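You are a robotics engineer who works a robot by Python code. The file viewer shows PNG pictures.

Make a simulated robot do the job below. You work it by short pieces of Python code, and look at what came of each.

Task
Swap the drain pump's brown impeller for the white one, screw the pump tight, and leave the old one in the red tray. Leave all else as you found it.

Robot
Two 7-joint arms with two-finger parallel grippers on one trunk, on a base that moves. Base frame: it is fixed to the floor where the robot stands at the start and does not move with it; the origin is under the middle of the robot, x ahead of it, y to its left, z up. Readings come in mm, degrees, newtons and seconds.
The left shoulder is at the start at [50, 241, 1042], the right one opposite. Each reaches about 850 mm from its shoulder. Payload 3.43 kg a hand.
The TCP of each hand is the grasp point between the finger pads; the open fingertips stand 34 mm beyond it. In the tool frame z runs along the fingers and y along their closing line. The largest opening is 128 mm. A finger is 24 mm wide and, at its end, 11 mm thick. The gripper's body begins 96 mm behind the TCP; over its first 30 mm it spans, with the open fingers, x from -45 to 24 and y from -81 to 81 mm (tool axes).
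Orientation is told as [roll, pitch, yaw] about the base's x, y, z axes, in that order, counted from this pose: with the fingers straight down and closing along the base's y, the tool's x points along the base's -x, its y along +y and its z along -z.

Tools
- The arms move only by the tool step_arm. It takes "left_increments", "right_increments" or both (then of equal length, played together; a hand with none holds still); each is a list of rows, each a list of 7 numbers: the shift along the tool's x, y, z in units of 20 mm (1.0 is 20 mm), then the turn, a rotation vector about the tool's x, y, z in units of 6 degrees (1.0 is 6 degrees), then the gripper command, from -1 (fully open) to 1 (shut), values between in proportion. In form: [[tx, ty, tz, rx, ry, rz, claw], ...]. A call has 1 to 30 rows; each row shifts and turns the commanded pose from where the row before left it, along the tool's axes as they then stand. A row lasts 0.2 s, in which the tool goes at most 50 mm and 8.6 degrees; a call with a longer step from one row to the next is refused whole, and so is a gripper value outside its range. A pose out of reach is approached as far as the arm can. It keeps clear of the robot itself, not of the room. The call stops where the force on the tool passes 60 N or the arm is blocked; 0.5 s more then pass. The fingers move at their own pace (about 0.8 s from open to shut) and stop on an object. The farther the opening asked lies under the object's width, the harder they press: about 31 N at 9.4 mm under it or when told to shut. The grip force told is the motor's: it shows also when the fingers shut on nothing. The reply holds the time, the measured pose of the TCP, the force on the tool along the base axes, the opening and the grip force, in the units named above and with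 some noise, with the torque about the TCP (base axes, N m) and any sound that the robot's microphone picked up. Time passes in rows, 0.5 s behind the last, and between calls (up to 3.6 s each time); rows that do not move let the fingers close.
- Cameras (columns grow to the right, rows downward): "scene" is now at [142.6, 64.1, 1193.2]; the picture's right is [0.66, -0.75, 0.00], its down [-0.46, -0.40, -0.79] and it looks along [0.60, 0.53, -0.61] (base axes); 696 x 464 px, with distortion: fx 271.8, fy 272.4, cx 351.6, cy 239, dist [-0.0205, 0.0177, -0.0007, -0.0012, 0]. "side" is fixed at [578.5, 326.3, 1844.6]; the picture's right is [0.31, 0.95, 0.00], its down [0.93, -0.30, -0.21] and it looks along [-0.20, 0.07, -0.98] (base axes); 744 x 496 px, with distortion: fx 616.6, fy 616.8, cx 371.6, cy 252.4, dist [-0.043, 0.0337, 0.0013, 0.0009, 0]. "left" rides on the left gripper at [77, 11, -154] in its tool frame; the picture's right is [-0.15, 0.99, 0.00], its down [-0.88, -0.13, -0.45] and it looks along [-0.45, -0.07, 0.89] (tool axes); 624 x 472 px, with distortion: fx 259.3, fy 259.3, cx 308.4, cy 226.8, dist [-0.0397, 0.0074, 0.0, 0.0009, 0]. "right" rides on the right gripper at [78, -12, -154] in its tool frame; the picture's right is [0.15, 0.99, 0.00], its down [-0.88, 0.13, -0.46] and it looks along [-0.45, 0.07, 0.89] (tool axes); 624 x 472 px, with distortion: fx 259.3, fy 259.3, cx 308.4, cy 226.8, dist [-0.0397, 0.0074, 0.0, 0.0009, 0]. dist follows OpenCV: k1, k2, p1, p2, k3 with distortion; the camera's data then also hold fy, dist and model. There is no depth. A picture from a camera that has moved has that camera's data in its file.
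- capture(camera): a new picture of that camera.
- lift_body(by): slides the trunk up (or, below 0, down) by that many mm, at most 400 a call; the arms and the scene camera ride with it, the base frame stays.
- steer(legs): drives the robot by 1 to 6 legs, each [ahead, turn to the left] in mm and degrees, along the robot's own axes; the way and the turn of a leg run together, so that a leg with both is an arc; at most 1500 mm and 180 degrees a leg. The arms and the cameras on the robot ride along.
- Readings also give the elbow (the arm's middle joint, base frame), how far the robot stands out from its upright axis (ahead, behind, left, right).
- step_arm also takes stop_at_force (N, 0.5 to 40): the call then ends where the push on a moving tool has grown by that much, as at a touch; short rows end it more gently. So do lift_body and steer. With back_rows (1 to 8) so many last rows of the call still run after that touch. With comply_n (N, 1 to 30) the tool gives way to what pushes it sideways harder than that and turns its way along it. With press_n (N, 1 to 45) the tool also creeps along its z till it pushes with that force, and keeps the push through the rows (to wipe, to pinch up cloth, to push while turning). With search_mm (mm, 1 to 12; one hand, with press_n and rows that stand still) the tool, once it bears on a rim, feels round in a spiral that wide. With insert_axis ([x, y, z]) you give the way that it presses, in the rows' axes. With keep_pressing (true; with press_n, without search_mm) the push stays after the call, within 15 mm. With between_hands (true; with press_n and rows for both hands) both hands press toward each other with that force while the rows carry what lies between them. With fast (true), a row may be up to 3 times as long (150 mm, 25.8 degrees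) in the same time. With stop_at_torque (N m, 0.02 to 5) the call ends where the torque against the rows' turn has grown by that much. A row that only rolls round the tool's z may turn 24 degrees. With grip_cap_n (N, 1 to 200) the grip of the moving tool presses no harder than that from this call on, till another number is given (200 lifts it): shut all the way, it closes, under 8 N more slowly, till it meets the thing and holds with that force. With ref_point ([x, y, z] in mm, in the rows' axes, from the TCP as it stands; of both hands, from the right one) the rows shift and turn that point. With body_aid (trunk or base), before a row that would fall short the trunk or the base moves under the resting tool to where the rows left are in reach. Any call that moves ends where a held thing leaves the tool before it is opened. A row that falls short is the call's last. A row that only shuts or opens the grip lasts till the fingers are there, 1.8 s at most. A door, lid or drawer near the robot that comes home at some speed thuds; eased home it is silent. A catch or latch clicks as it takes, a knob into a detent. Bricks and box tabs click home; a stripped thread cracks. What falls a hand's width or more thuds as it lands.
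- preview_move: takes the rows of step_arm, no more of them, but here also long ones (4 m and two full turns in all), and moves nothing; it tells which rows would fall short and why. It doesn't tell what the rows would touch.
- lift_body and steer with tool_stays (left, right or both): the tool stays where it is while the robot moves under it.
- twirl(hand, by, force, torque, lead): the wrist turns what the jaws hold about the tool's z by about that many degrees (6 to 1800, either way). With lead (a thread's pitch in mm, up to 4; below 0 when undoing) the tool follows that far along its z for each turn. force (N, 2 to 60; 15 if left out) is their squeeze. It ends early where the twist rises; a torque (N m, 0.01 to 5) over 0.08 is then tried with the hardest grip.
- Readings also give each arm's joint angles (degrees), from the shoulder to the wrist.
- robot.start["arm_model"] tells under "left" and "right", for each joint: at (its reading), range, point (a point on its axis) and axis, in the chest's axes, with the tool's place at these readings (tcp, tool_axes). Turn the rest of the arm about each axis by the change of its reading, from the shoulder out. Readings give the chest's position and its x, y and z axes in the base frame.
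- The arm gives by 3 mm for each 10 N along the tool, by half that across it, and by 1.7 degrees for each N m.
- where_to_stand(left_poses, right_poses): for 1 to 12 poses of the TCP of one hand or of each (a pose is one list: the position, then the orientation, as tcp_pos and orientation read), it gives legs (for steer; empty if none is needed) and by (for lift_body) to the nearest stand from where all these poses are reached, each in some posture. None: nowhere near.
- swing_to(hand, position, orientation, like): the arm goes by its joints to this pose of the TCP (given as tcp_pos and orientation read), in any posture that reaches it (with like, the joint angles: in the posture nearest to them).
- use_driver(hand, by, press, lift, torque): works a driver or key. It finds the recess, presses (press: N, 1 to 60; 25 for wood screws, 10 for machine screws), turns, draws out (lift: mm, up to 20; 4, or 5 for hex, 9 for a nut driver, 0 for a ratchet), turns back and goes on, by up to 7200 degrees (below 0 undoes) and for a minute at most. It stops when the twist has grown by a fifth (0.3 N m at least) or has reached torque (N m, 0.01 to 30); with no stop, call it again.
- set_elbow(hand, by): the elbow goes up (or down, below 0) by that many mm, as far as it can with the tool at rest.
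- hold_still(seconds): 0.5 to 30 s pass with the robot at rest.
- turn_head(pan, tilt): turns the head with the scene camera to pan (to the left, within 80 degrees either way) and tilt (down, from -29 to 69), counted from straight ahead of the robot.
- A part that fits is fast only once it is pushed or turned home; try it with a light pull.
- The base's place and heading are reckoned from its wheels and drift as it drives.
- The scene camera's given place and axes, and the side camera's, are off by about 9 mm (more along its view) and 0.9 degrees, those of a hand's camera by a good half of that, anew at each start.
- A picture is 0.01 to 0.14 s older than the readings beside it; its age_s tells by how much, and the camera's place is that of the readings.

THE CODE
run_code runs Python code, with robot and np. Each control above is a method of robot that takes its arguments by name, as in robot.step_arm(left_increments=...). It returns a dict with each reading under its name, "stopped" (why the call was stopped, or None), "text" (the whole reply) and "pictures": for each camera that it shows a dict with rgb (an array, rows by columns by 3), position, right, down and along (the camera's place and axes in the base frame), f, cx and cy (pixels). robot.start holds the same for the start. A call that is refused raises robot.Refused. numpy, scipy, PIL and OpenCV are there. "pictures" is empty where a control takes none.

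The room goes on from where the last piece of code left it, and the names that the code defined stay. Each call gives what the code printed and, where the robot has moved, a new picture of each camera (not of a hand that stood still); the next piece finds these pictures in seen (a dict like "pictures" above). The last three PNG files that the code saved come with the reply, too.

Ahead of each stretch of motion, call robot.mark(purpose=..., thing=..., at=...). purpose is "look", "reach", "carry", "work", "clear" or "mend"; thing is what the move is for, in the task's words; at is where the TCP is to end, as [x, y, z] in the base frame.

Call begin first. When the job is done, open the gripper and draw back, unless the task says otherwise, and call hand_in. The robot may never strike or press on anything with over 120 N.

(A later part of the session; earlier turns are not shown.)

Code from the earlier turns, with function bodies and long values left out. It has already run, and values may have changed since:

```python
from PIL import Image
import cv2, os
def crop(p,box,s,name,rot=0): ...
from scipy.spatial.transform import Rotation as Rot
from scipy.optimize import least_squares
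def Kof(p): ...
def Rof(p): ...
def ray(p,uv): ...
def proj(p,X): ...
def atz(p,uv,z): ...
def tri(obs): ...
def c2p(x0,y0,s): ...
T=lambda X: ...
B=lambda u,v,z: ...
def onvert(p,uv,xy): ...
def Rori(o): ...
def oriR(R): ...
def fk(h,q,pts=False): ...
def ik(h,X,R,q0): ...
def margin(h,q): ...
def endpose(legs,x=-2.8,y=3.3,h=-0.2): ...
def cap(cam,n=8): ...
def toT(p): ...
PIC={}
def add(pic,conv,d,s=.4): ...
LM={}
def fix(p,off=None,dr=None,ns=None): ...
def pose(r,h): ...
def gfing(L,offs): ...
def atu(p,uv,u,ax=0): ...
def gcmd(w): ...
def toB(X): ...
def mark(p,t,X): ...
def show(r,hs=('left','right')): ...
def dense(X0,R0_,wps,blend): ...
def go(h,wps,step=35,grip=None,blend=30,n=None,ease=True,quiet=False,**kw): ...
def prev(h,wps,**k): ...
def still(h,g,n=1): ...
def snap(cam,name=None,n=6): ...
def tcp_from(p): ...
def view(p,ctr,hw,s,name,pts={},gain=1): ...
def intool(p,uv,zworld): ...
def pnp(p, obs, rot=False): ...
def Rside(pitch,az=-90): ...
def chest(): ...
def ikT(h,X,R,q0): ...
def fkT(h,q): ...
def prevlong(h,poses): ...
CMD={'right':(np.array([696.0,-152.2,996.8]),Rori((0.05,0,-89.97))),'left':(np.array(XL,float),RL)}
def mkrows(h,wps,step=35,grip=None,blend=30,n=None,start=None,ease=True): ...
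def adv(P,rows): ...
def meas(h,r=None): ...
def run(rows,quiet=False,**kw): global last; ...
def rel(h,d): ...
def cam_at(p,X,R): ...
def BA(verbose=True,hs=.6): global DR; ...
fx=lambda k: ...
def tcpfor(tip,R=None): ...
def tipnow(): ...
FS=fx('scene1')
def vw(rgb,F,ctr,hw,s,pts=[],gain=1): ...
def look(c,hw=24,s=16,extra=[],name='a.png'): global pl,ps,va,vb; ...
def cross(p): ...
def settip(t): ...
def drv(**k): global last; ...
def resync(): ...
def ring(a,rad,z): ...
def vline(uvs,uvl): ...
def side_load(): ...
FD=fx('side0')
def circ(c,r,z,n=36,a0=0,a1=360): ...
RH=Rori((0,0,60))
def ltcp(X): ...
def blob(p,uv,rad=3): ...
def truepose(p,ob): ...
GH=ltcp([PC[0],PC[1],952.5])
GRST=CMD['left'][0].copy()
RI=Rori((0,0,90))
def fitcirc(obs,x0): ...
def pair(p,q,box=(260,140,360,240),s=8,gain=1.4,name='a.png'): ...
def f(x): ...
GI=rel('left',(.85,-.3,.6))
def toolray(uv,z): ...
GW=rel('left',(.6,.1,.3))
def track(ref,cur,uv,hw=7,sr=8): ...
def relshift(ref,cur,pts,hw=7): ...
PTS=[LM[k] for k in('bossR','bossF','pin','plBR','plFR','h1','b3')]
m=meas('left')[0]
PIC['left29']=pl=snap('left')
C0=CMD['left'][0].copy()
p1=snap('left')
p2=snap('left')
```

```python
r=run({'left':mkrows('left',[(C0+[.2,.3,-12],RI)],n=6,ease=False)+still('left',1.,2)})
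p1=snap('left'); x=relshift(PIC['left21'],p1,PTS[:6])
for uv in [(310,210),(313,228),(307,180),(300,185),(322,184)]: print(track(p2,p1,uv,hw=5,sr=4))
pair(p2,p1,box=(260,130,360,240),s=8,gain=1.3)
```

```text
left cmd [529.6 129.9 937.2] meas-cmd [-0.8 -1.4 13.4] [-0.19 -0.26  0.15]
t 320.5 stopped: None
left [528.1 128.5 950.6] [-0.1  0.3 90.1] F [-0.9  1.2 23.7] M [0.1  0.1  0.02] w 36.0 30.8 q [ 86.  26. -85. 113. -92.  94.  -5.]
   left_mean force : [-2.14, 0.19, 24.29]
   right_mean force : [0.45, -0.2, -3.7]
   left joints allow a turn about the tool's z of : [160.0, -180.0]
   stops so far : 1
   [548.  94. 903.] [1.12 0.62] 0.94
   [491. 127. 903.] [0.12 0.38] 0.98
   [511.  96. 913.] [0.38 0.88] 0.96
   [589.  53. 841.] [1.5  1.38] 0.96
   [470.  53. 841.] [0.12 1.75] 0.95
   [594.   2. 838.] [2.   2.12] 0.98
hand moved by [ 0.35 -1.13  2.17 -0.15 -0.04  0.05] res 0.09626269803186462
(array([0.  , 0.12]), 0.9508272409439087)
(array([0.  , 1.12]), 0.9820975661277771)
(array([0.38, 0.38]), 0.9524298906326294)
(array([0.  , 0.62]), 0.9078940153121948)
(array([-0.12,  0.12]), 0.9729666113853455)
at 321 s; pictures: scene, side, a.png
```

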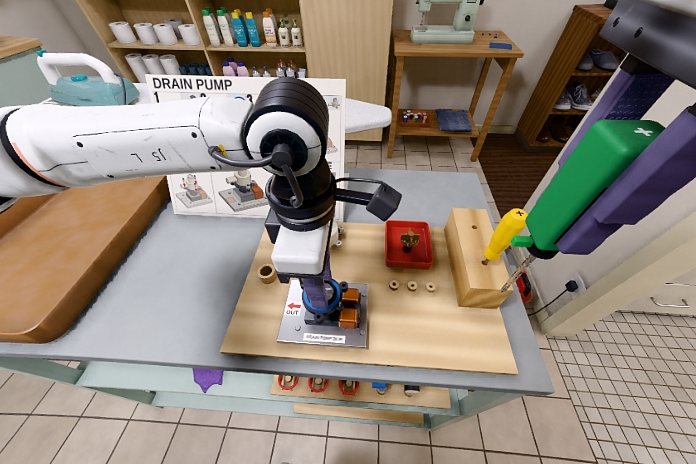

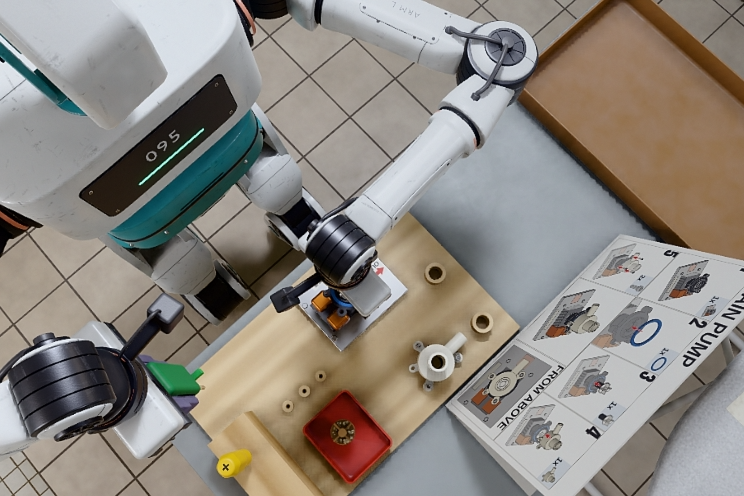

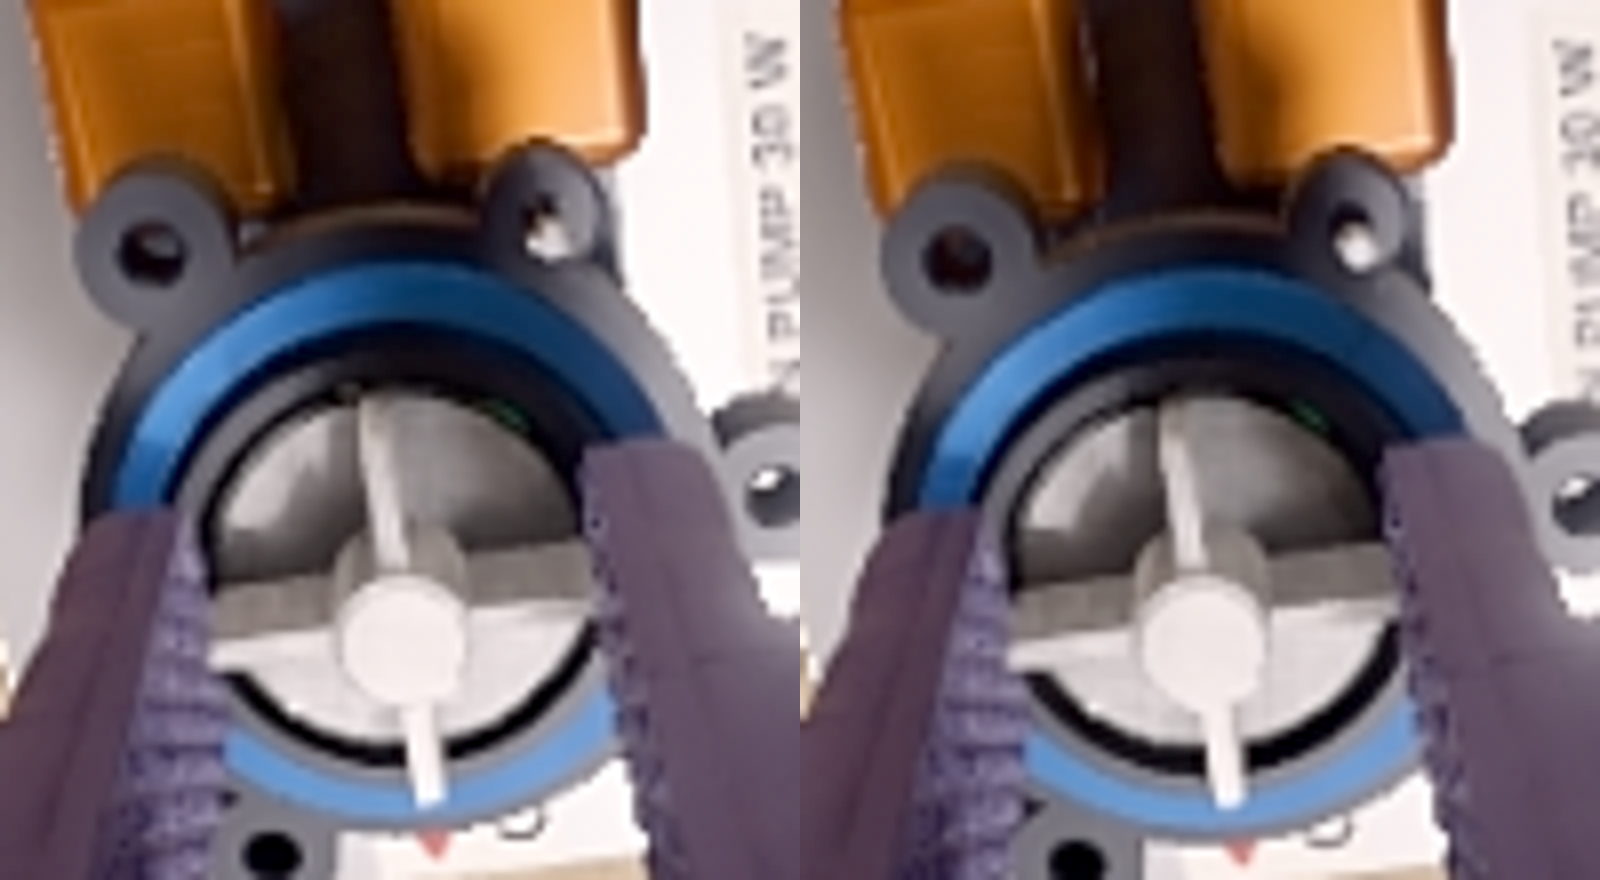

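```python
r=run({'left':mkrows('left',[(C0+[.2,.3,1.0],RI)],n=5,ease=False)+still('left',1.,2)})
p2=snap('left'); x=relshift(PIC['left21'],p2,PTS[:6])
# how did the brown one sit, before and after the slip?
for k in ['left17','left18','left19','left20','left21']:
    q=PIC[k]; 
    import io,contextlib
    with contextlib.redirect_stdout(io.StringIO()): x=relshift(PIC['left18'],q,PTS[:6]) if k!='left20' else None
    print(k,x,[track(PIC['left18'],q,uv,hw=8,sr=5)[0] for uv in [(310,209),(290,195),(321,222)]] if k!='left20' else '')
x=relshift(PIC['left16'],PIC['left20'],PTS[:6]); print([track(PIC['left16'],PIC['left20'],uv,hw=8,sr=5) for uv in [(310,196),(295,185),(319,180)]])
```

```text
left cmd [529.6 129.9 950.2] meas-cmd [-0.4 -1.3  0.6] [-0.34 -0.05  0.13]
t 322.0 stopped: None
left [529.  129.2 951.2] [ 0.   0.4 90.1] F [ 0.9 -1.9 -0.5] M [-0.16 -0.08  0.02] w 36.0 30.7 q [ 86.  26. -85. 113. -92.  94.  -5.]
   left_mean force : [1.15, -1.22, -0.98]
   right_mean force : [0.06, 0.08, -3.13]
   left joints allow a turn about the tool's z of : [160.0, -180.0]
   stops so far : 1
   [548.  94. 903.] [0.5 0. ] 0.96
   [491. 127. 903.] [-0.5  -0.25] 0.98
   [511.  96. 913.] [-0.38  0.12] 0.95
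   [589.  53. 841.] [1.38 1.25] 0.92
   [470.  53. 841.] [-0.75  1.75] 0.95
   [594.   2. 838.] [2.   2.38] 0.98
hand moved by [-0.11 -0.78  3.04 -0.37 -0.04  0.05] res 0.2069919326572176
left17 [-0.56  0.37 -2.39  0.05  0.16 -0.41] [array([-0.62,  0.88]), array([-1.  ,  0.75]), array([-0.5 ,  1.12])]
left18 [0. 0. 0. 0. 0. 0.] [array([0., 0.]), array([0., 0.]), array([0., 0.])]
left19 [-0.77 -0.32  1.65  0.16  0.14  0.07] [array([ 0.12, -0.38]), array([ 0.12, -0.88]), array([-0.38, -0.5 ])]
left20 None 
left21 [ 0.13 -0.9   0.74  0.13  0.11 -0.  ] [array([0.12, 1.  ]), array([0.5 , 0.88]), array([0.38, 0.5 ])]
   [548.  94. 903.] [-0.12  0.  ] 0.94
   [491. 127. 903.] [0.62 0.62] 0.83
   [511.  96. 913.] [ 0.75 -0.12] 0.61
   [589.  53. 841.] [-0.25 -0.88] 0.89
   [470.  53. 841.] [ 1.38 -0.62] 0.94
   [594.   2. 838.] [-0.12 -1.62] 0.99
hand moved by [ 0.15  0.49 -2.93  0.05 -0.27  0.22] res 0.09570463014867416
[(array([-0.12,  1.12]), 0.9436360597610474), (array([-0.12,  0.75]), 0.8841801285743713), (array([-0.38,  0.25]), 0.43052610754966736)]
at 322 s; pictures: scene, side
```

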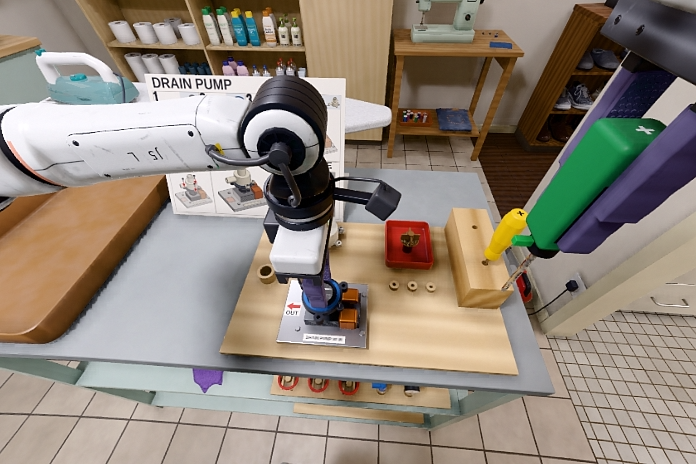

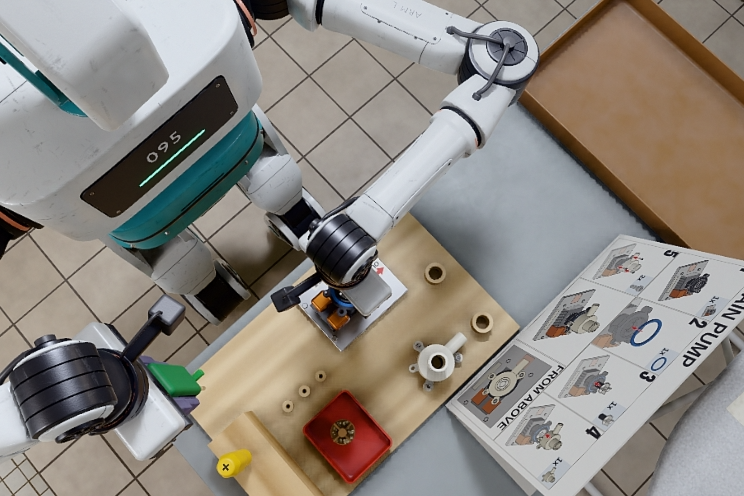

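```python
mark('clear','white impeller',C0+[0,0,35])
r=run({'left':mkrows('left',[(C0+[.3,0,0],RI)],n=1)+still('left',gcmd(50),1)},quiet=True)
PIC['left30']=snap('left')
SH=np.array([.8,1.4,-2.0])  # shift of my commanded frame since the housing was set down
GR2=GRST+SH
mark('reach','pump housing',GR2)
rows=mkrows('left',[(C0+[0,0,36],RI),(GR2+[-15,-2,92],RH),(GR2+[0,0,70],RH),(GR2+[0,0,15.7],RH)],step=28,blend=22)
for w in rows[4:]: w[6]=gcmd(74)
r=run({'left':rows})
PIC['left31']=pl=snap('left'); PIC['scene31']=ps=snap('scene'); PIC['side31']=snap('side')
pair(PIC['left13'],pl,box=(524,0,624,90),s=9,gain=1.2)
a,vb=vw(ps['rgb'],FS,[529,127,915],22,20,[LM['hub']],gain=1.3); b,vc=vw(PIC['side31']['rgb'],FD,[529,127,915],22,20,[LM['hub']],gain=1.)
Image.fromarray(np.hstack([a,b])).save('b.png')
pair(PIC['left18'],PIC['left30'],box=(260,130,360,240),s=8,gain=1.3,name='c.png')
```

```text
left cmd [529.7 129.6 949.2] meas-cmd [-0.4 -1.4  1.6] [ 0.06 -0.01  0.28]
left cmd [704.9 154.4 896.7] meas-cmd [-1.6 -1.5  0.5] [-0.15 -0.02  0.01]
t 325.7 stopped: None
left [703.3 152.5 897.4] [ 0.   0.2 60. ] F [-0.7  0.4 -1. ] M [ 0.    0.   -0.03] w 74.3 0.1 q [ 83.  16. -87.  69. -96.  88. -69.]
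   left joints allow a turn about the tool's z of : [100.0, -240.0]
   stops so far : 1
at 326 s; pictures: scene, left, side, a.png, b.png, c.png
```

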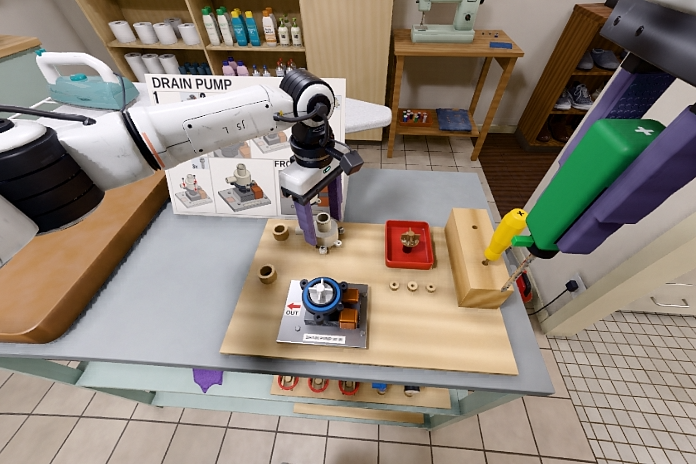

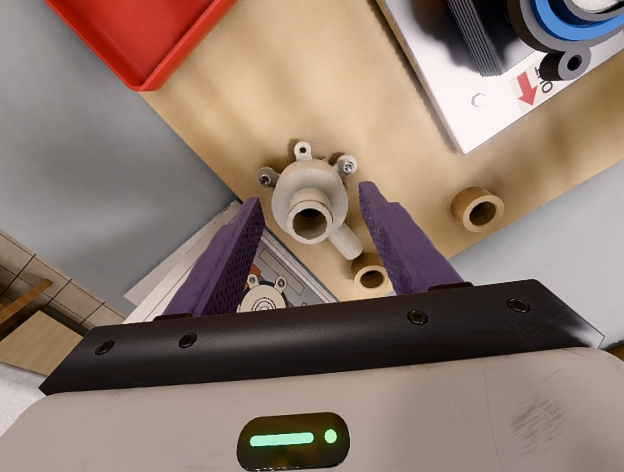

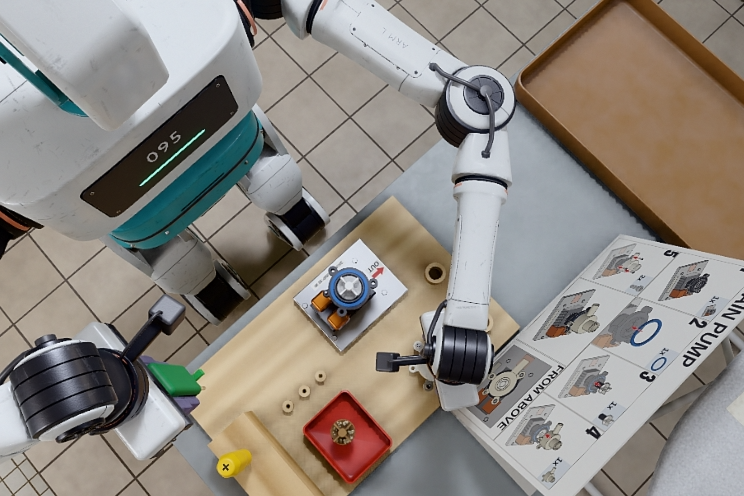

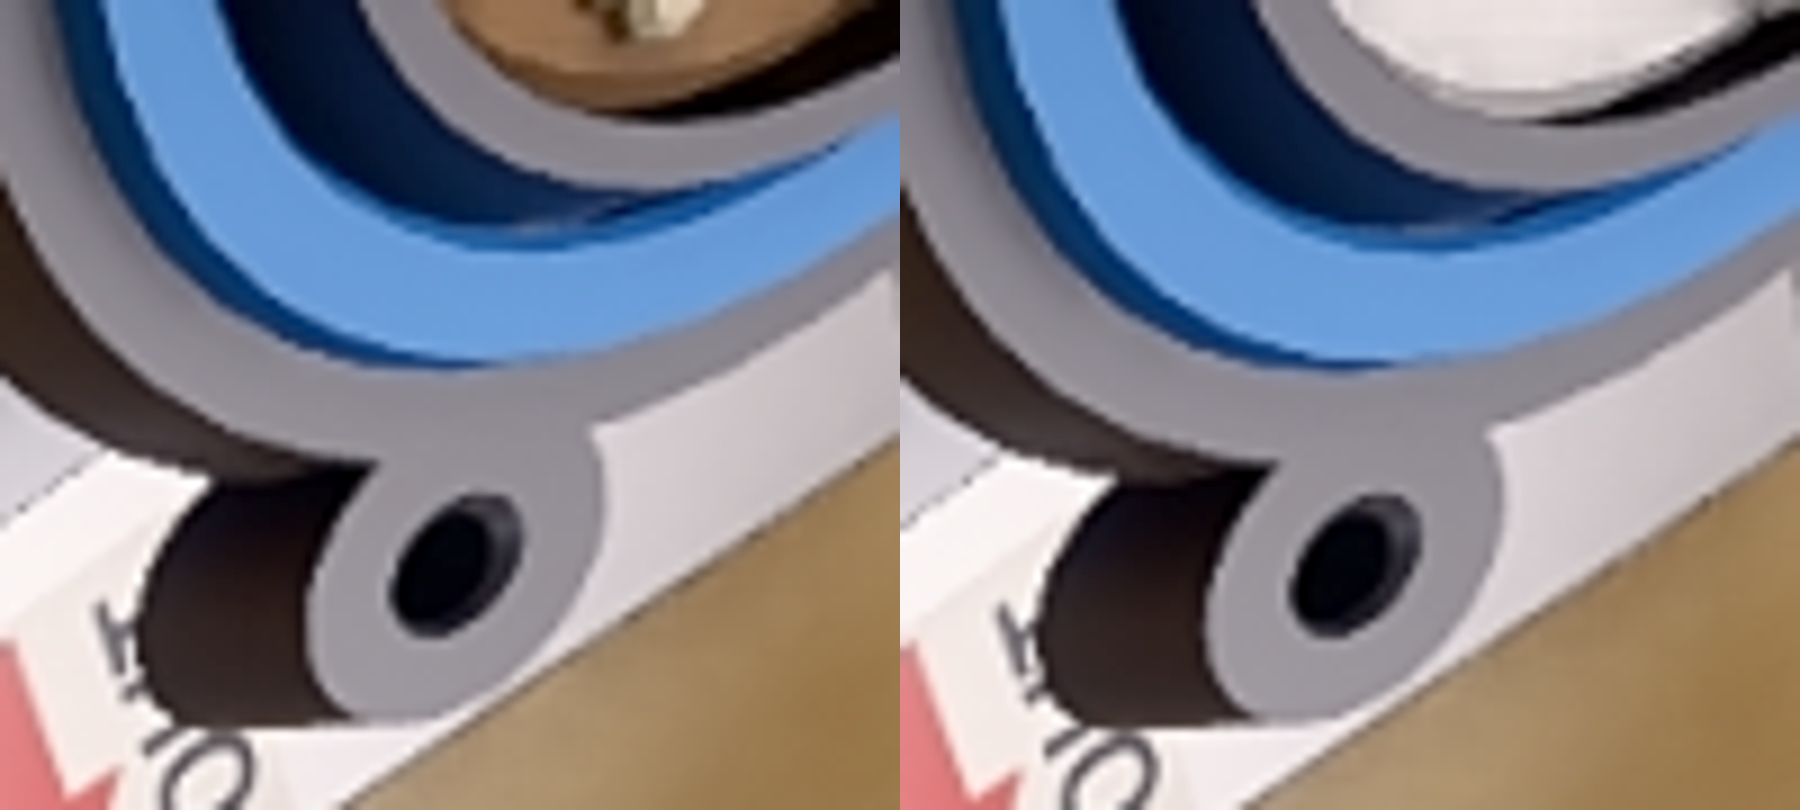

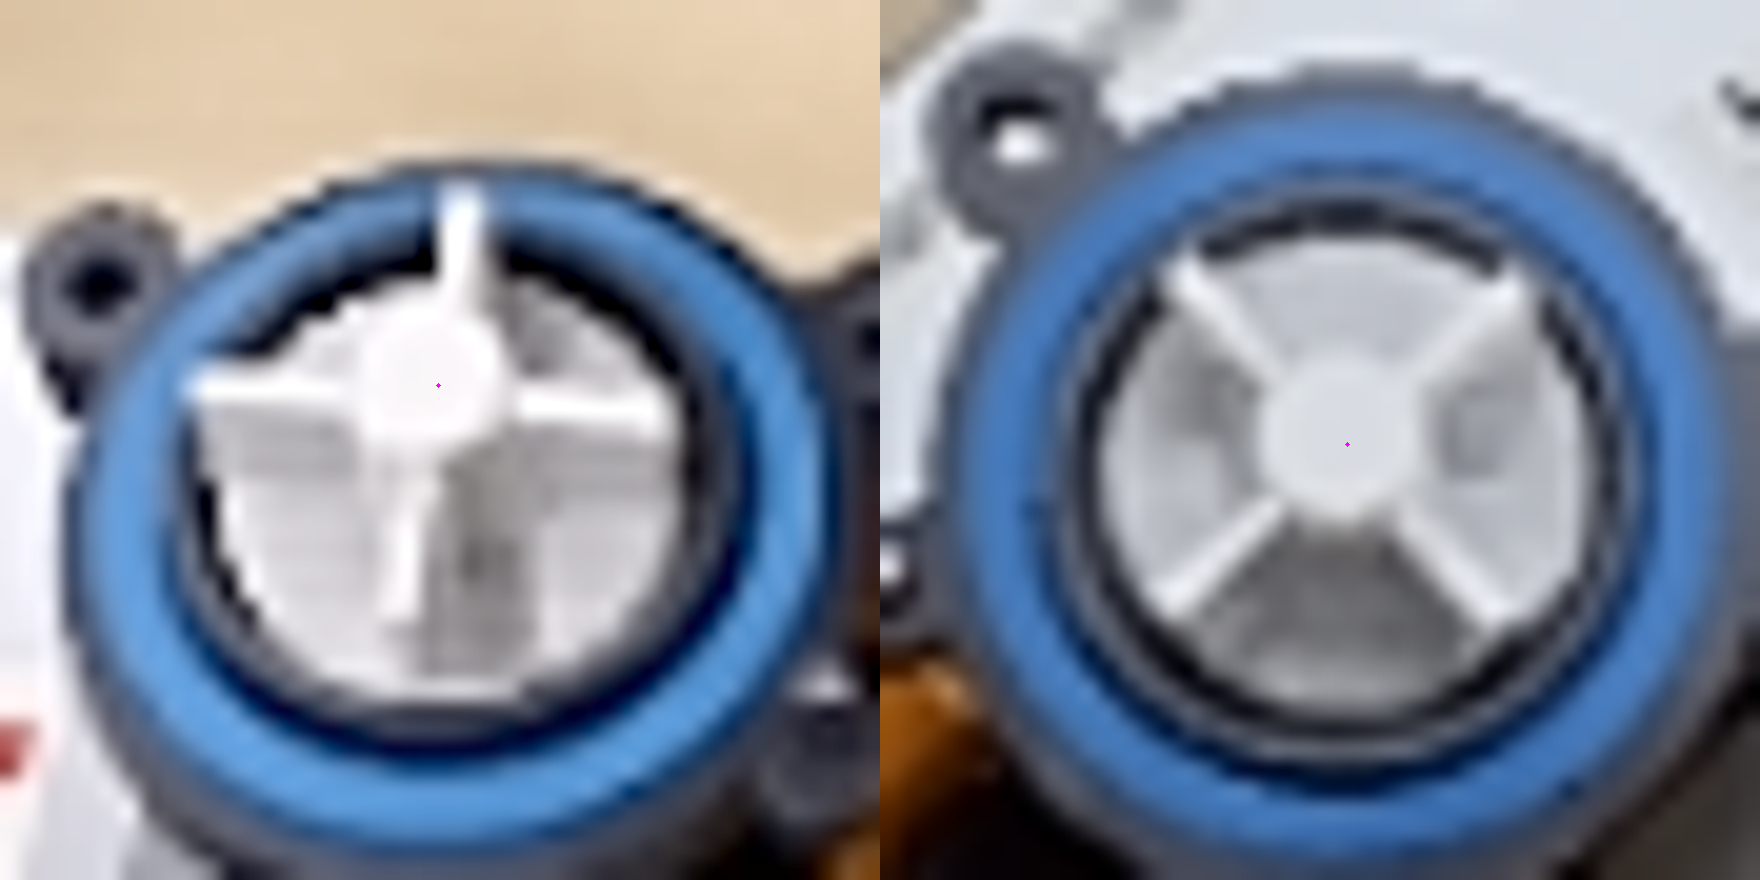

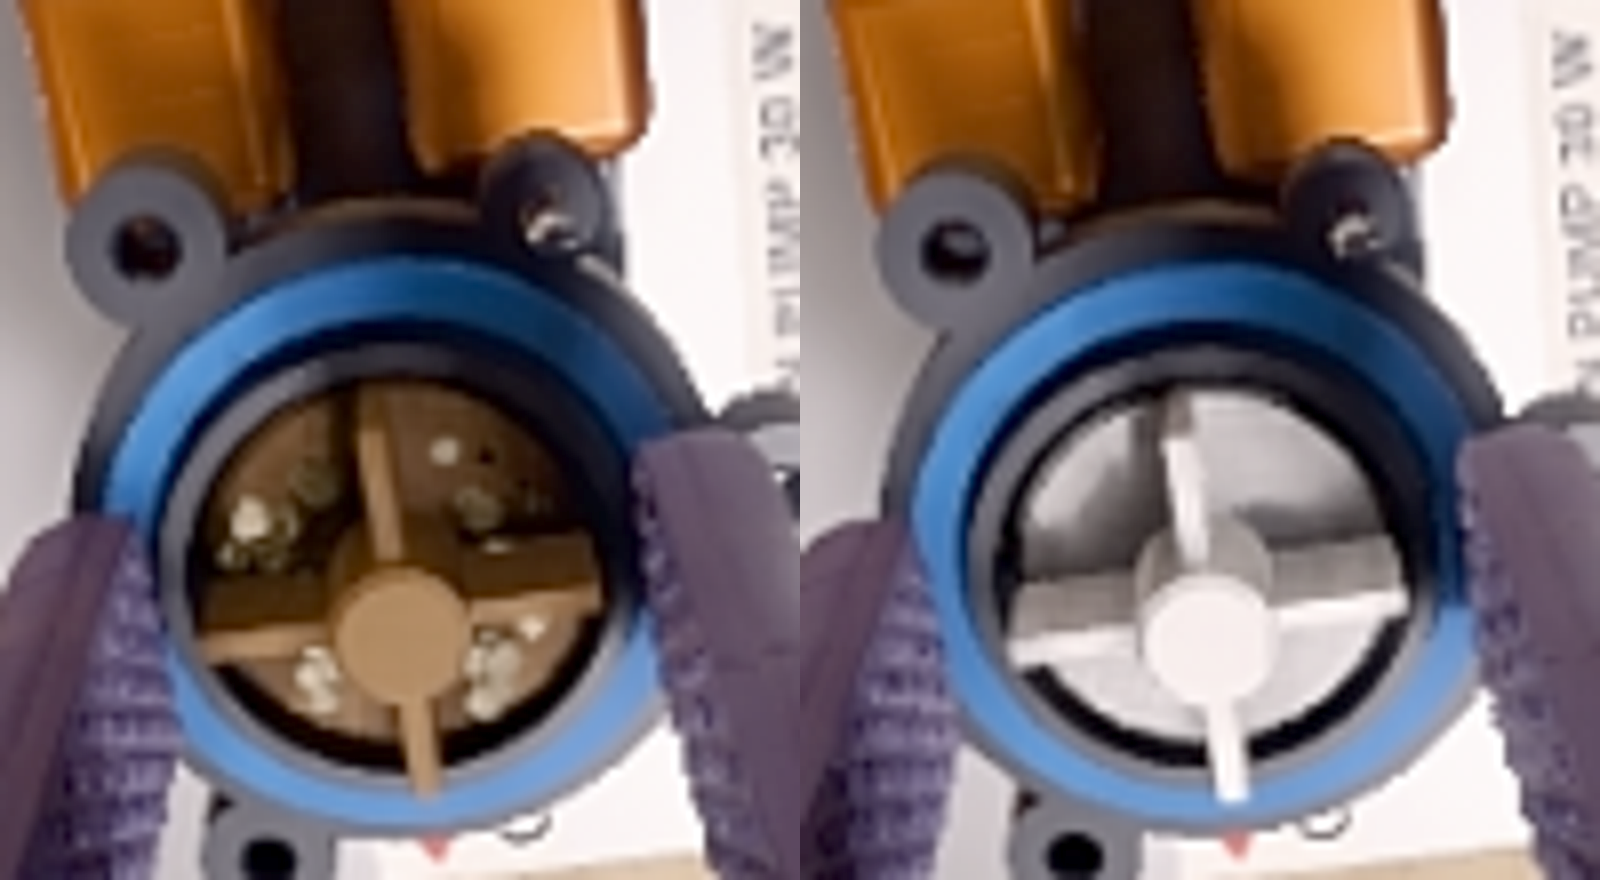

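```python
GR2=rel('left',(.3,0,-15.7))
r=go('left',[(GR2,RH)],n=4)
PIC['left32']=snap('left')
r=run({'left':still('left',1.,1)},grip_cap_n=22)
PIC['left33']=pl=snap('left')
for uv in [(302,154),(350,169),(263,184),(310,236),(352,262)]: print(track(PIC['left14'],PIC['left32'],uv,hw=9,sr=5),track(PIC['left14'],pl,uv,hw=9,sr=5))
pair(PIC['left14'],pl,box=(240,130,390,280),s=6,gain=1.1)
```

```text
left cmd [705.2 154.4 881. ] meas-cmd [-0.6 -1.2  0.7] [-0.2  -0.04  0.03]
t 326.8 stopped: None
left [703.7 153.2 881.9] [ 0.   0.2 60. ] F [ 0.4 -0.4  0.3] M [ 0.02 -0.01 -0.03] w 74.3 0.1 q [ 82.  16. -88.  68. -97.  87. -70.]
   left joints allow a turn about the tool's z of : [100.0, -240.0]
   stops so far : 1
left cmd [705.2 154.4 881. ] meas-cmd [-0.9 -1.5  0.5] [-0.19 -0.04  0.04]
t 328.6 stopped: None
left [703.4 152.9 881.7] [ 0.   0.2 60. ] F [ 0.4  0.1 -0.1] M [-0.    0.01 -0.01] w 56.4 18.6 q [ 82.  16. -88.  68. -97.  87. -69.]
   left_mean force : [-0.13, -0.02, 0.2]
   right_mean force : [0.08, -0.07, -3.0]
   left joints allow a turn about the tool's z of : [100.0, -240.0]
   stops so far : 1
(array([ 0.  , -1.25]), 0.9869824647903442) (array([ 0. , -0.5]), 0.9866283535957336)
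(array([-0.12, -1.62]), 0.896477997303009) (array([ 0.25, -0.75]), 0.92311030626297)
(array([ 0. , -1.5]), 0.847518801689148) (array([ 0.12, -0.62]), 0.9495337009429932)
(array([-0.25, -1.88]), 0.9883790612220764) (array([-1. , -0.5]), 0.992584228515625)
(array([ 0.  , -1.75]), 0.9872553944587708) (array([ 0. , -0.5]), 0.9861518144607544)
at 329 s; pictures: scene, left, side, a.png
```

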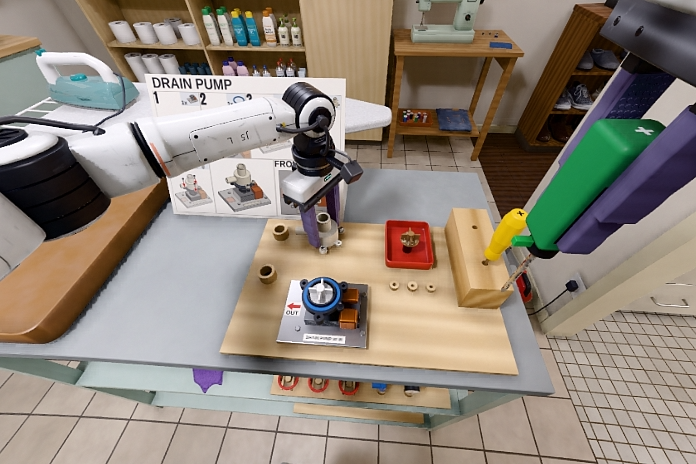

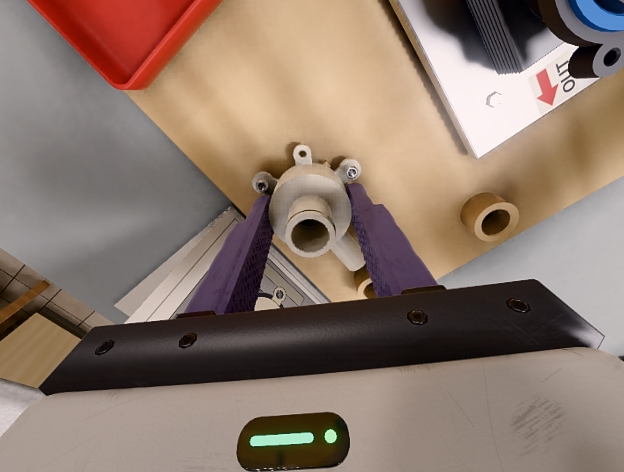

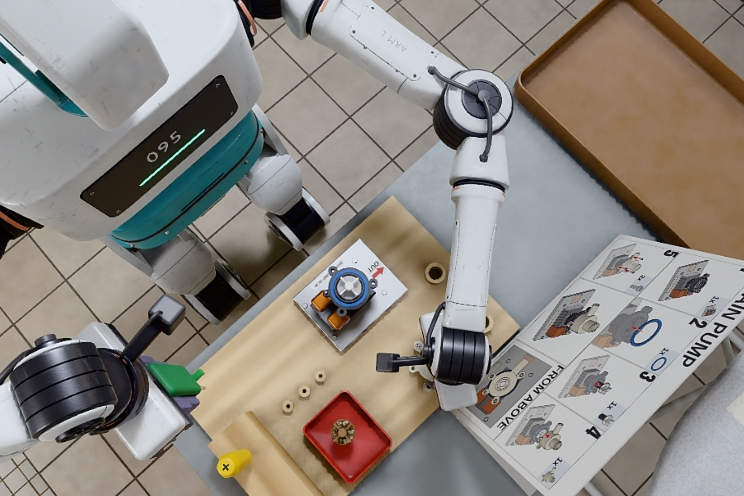

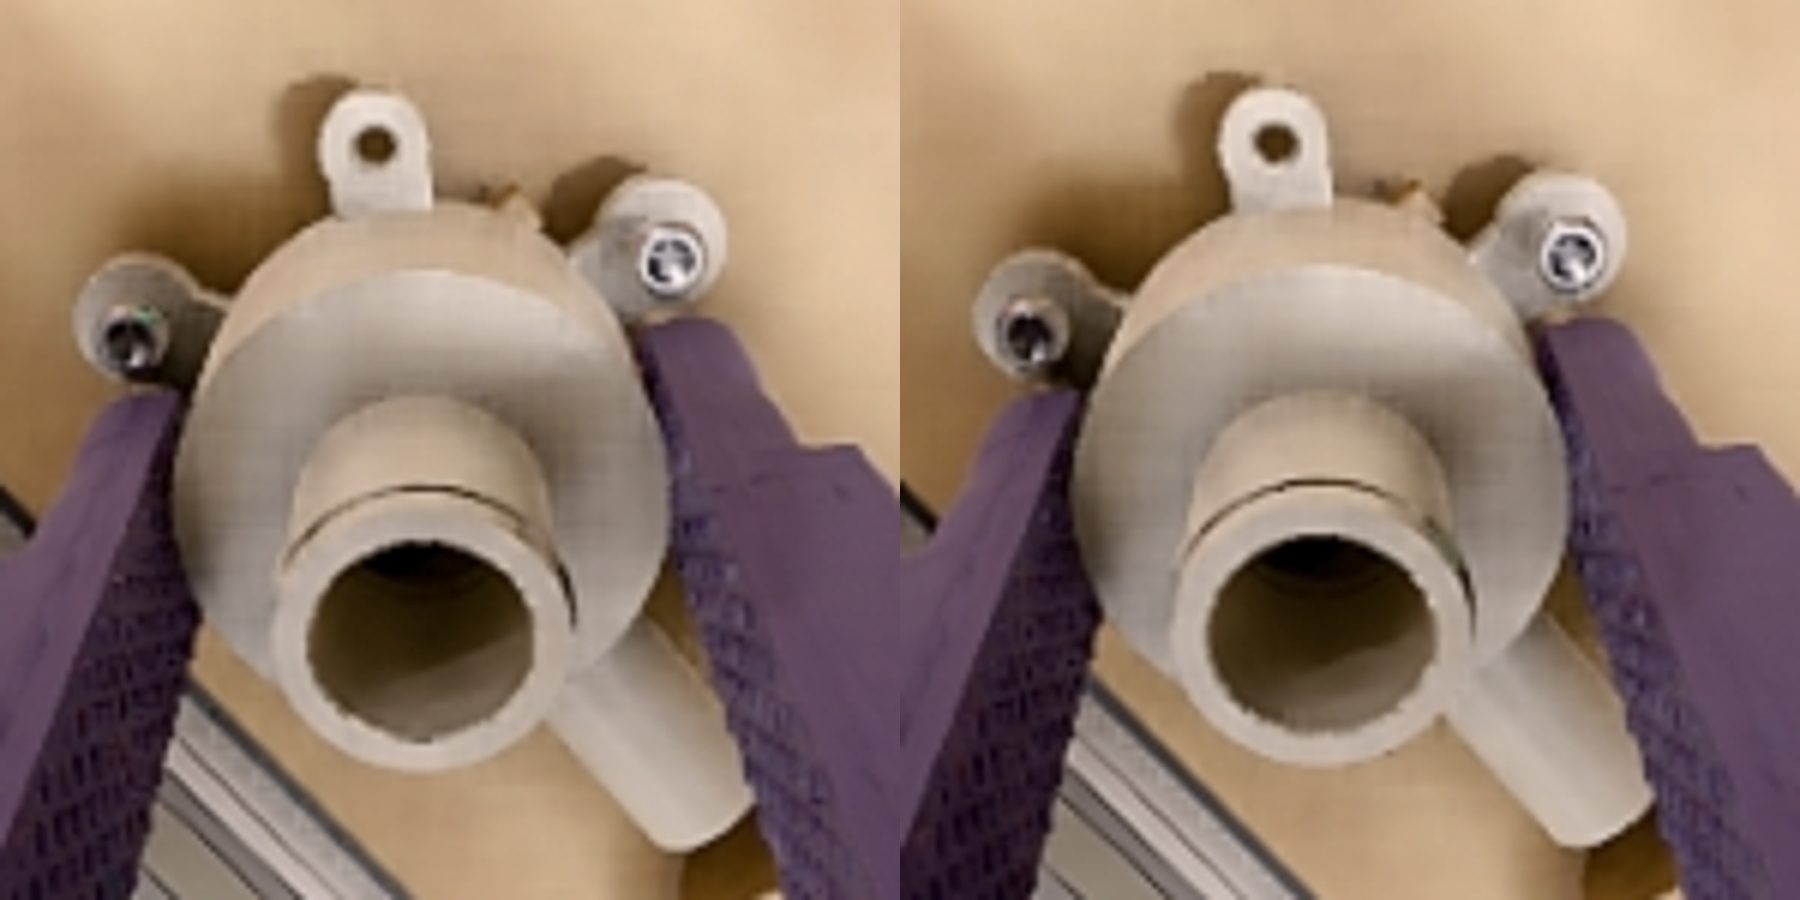

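```python
GH2=GH+SH
mark('carry','pump housing',GH2)
r=go('left',[(GR2+[0,0,60],RH),(GR2+[-40,-6,116],RH),(GH2+[12,2,48],RH),(GH2+[0,0,42],RH)],step=22,blend=35)
PIC['left34']=pl=snap('left')
x=relshift(PIC['left12'],pl,[LM[k] for k in('bossR','bossF','plBR','plFR','plFL','h1','h2','b3')])
for uv in [(302,154),(350,169),(263,184),(310,236)]: print(track(PIC['left12'],pl,uv,hw=9,sr=5))
pair(PIC['left12'],pl,box=(240,120,390,270),s=6,gain=1.2)
```

```text
left cmd [529.1 129.8 991.9] meas-cmd [-0.7 -1.8 -0.2] [-0.09 -0.03  0.02]
t 332.0 stopped: None
left [528.4 128.2 991.9] [ 0.   0.1 60. ] F [0.  0.3 0. ] M [0.02 0.01 0.  ] w 56.4 18.1 q [ 90.  26. -81. 113. -86.  98. -34.]
   left joints allow a turn about the tool's z of : [130.0, -210.0]
   stops so far : 1
   [548.  94. 903.] [-0.25  0.62] 0.9
   [491. 127. 903.] [-0.25  0.88] 0.95
   [589.  53. 841.] [0.   0.75] 0.93
   [470.  53. 841.] [-0.12  0.88] 0.96
   [470. 202. 841.] [0.   0.88] 1.0
   [594.   2. 838.] [-0.12  0.88] 0.98
   [594. -33. 838.] [-0.12  1.  ] 0.99
   [493.  59. 845.] [0. 1.] 0.97
hand moved by [-0.55 -0.37 -0.61 -0.18  0.06 -0.01] res 0.2055233876565694
(array([ 0. , -0.5]), 0.9666536450386047)
(array([ 0.5, -0.5]), 0.8860799074172974)
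(array([ 0.25, -0.62]), 0.9249693155288696)
(array([-0.75, -0.38]), 0.7677235007286072)
at 332 s; pictures: scene, left, side, a.png
```

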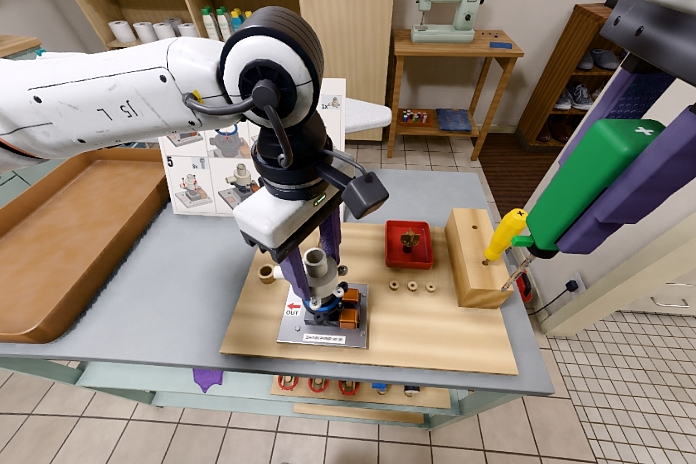

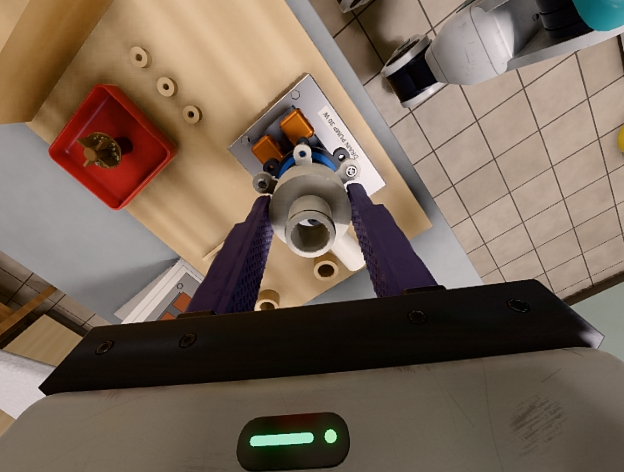

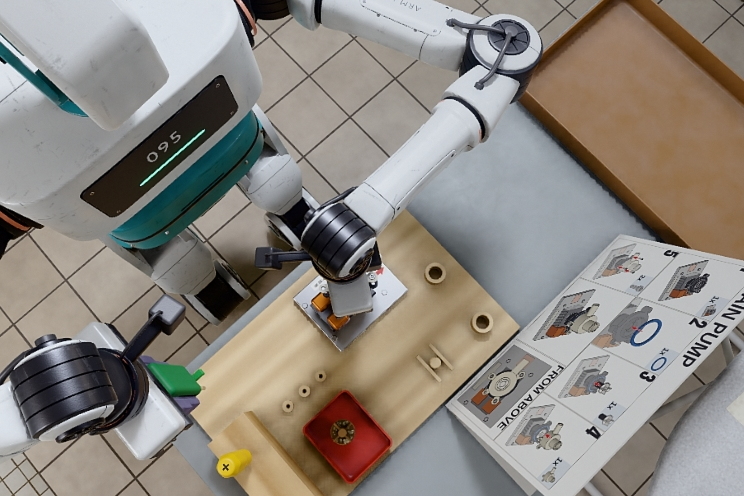

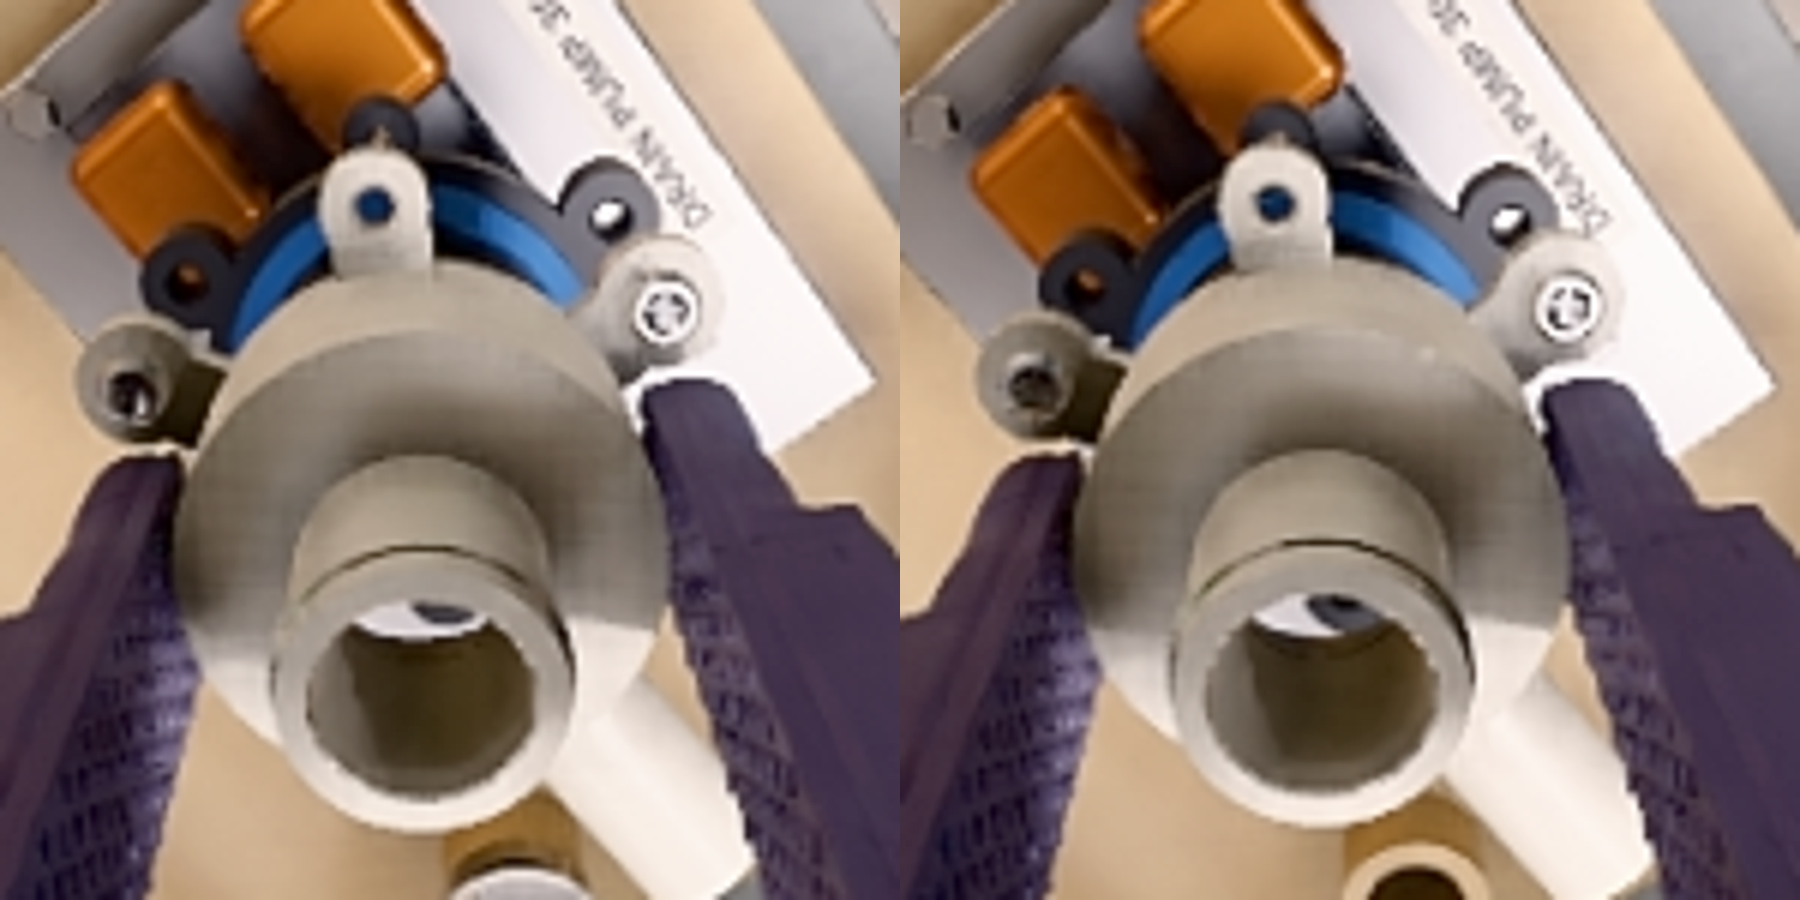

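```python
C0=rel('left',(.7,.7,0))
r=go('left',[(C0+[0,0,-14],RH),(C0+[0,0,-30],RH)],n=6,blend=0,stop_at_force=3)
if not r['stopped']:
    r=go('left',[(C0+[0,0,-45],RH)],n=10,ease=False,stop_at_force=3)
m=meas('left')[0]; print(m); CMD['left']=(np.r_[C0[:2],m[2]-.3],RH)
PIC['left35']=pl=snap('left')
x=relshift(PIC['left11'],pl,[LM[k] for k in('plBR','plFR','plFL','h1','h2','b3')]+[np.array([505,75,880.]),np.array([550,75,880.])])
pair(PIC['left11'],pl,box=(240,120,390,270),s=6,gain=1.2)
```

```text
left cmd [529.8 130.5 961.9] meas-cmd [-0.4 -0.7  1.2] [-0.12 -0.07  0.01]
t 333.8 stopped: None
left [529.5 130.4 963.1] [ 0.   0.2 60. ] F [-0.6 -0.7 -0.5] M [ 0.04  0.   -0.01] w 56.4 19.0 q [ 87.  26. -83. 113. -90.  96. -35.]
   left joints allow a turn about the tool's z of : [130.0, -200.0]
   stops so far : 1
t 336.4 stopped: stopped in row 10 (left hand): the force on the tool changed by as much as was asked; the commanded pose now lies on the row's line, as far along as the tool got
left [528.4 130.3 950.8] [ 0.   0.1 60. ] F [0.2 0.4 1.5] M [-0.   -0.03  0.02] w 56.4 18.6 q [ 86.  26. -84. 113. -92.  95. -35.]
   left joints allow a turn about the tool's z of : [130.0, -210.0]
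   stops so far : 1
   stopped in row 10 (left hand) : the force on the tool changed by as much as was asked; the commanded pose now lies on the row's line, as far along as the tool got
[528.81 130.25 950.86]
   [589.  53. 841.] [0.12 0.12] 0.97
   [470.  53. 841.] [0.   0.25] 0.98
   [470. 202. 841.] [0.   0.12] 0.99
   [594.   2. 838.] [0.5  0.38] 0.99
   [594. -33. 838.] [0.75 0.5 ] 0.99
   [493.  59. 845.] [0.   0.25] 0.95
   [505.  75. 880.] [-0.12  0.12] 0.89
   [550.  75. 880.] [0.   0.12] 0.99
hand moved by [-0.19  0.05  0.32 -0.2  -0.08 -0.05] res 0.1548422214926859
at 336 s; pictures: scene, left, side, a.png
```

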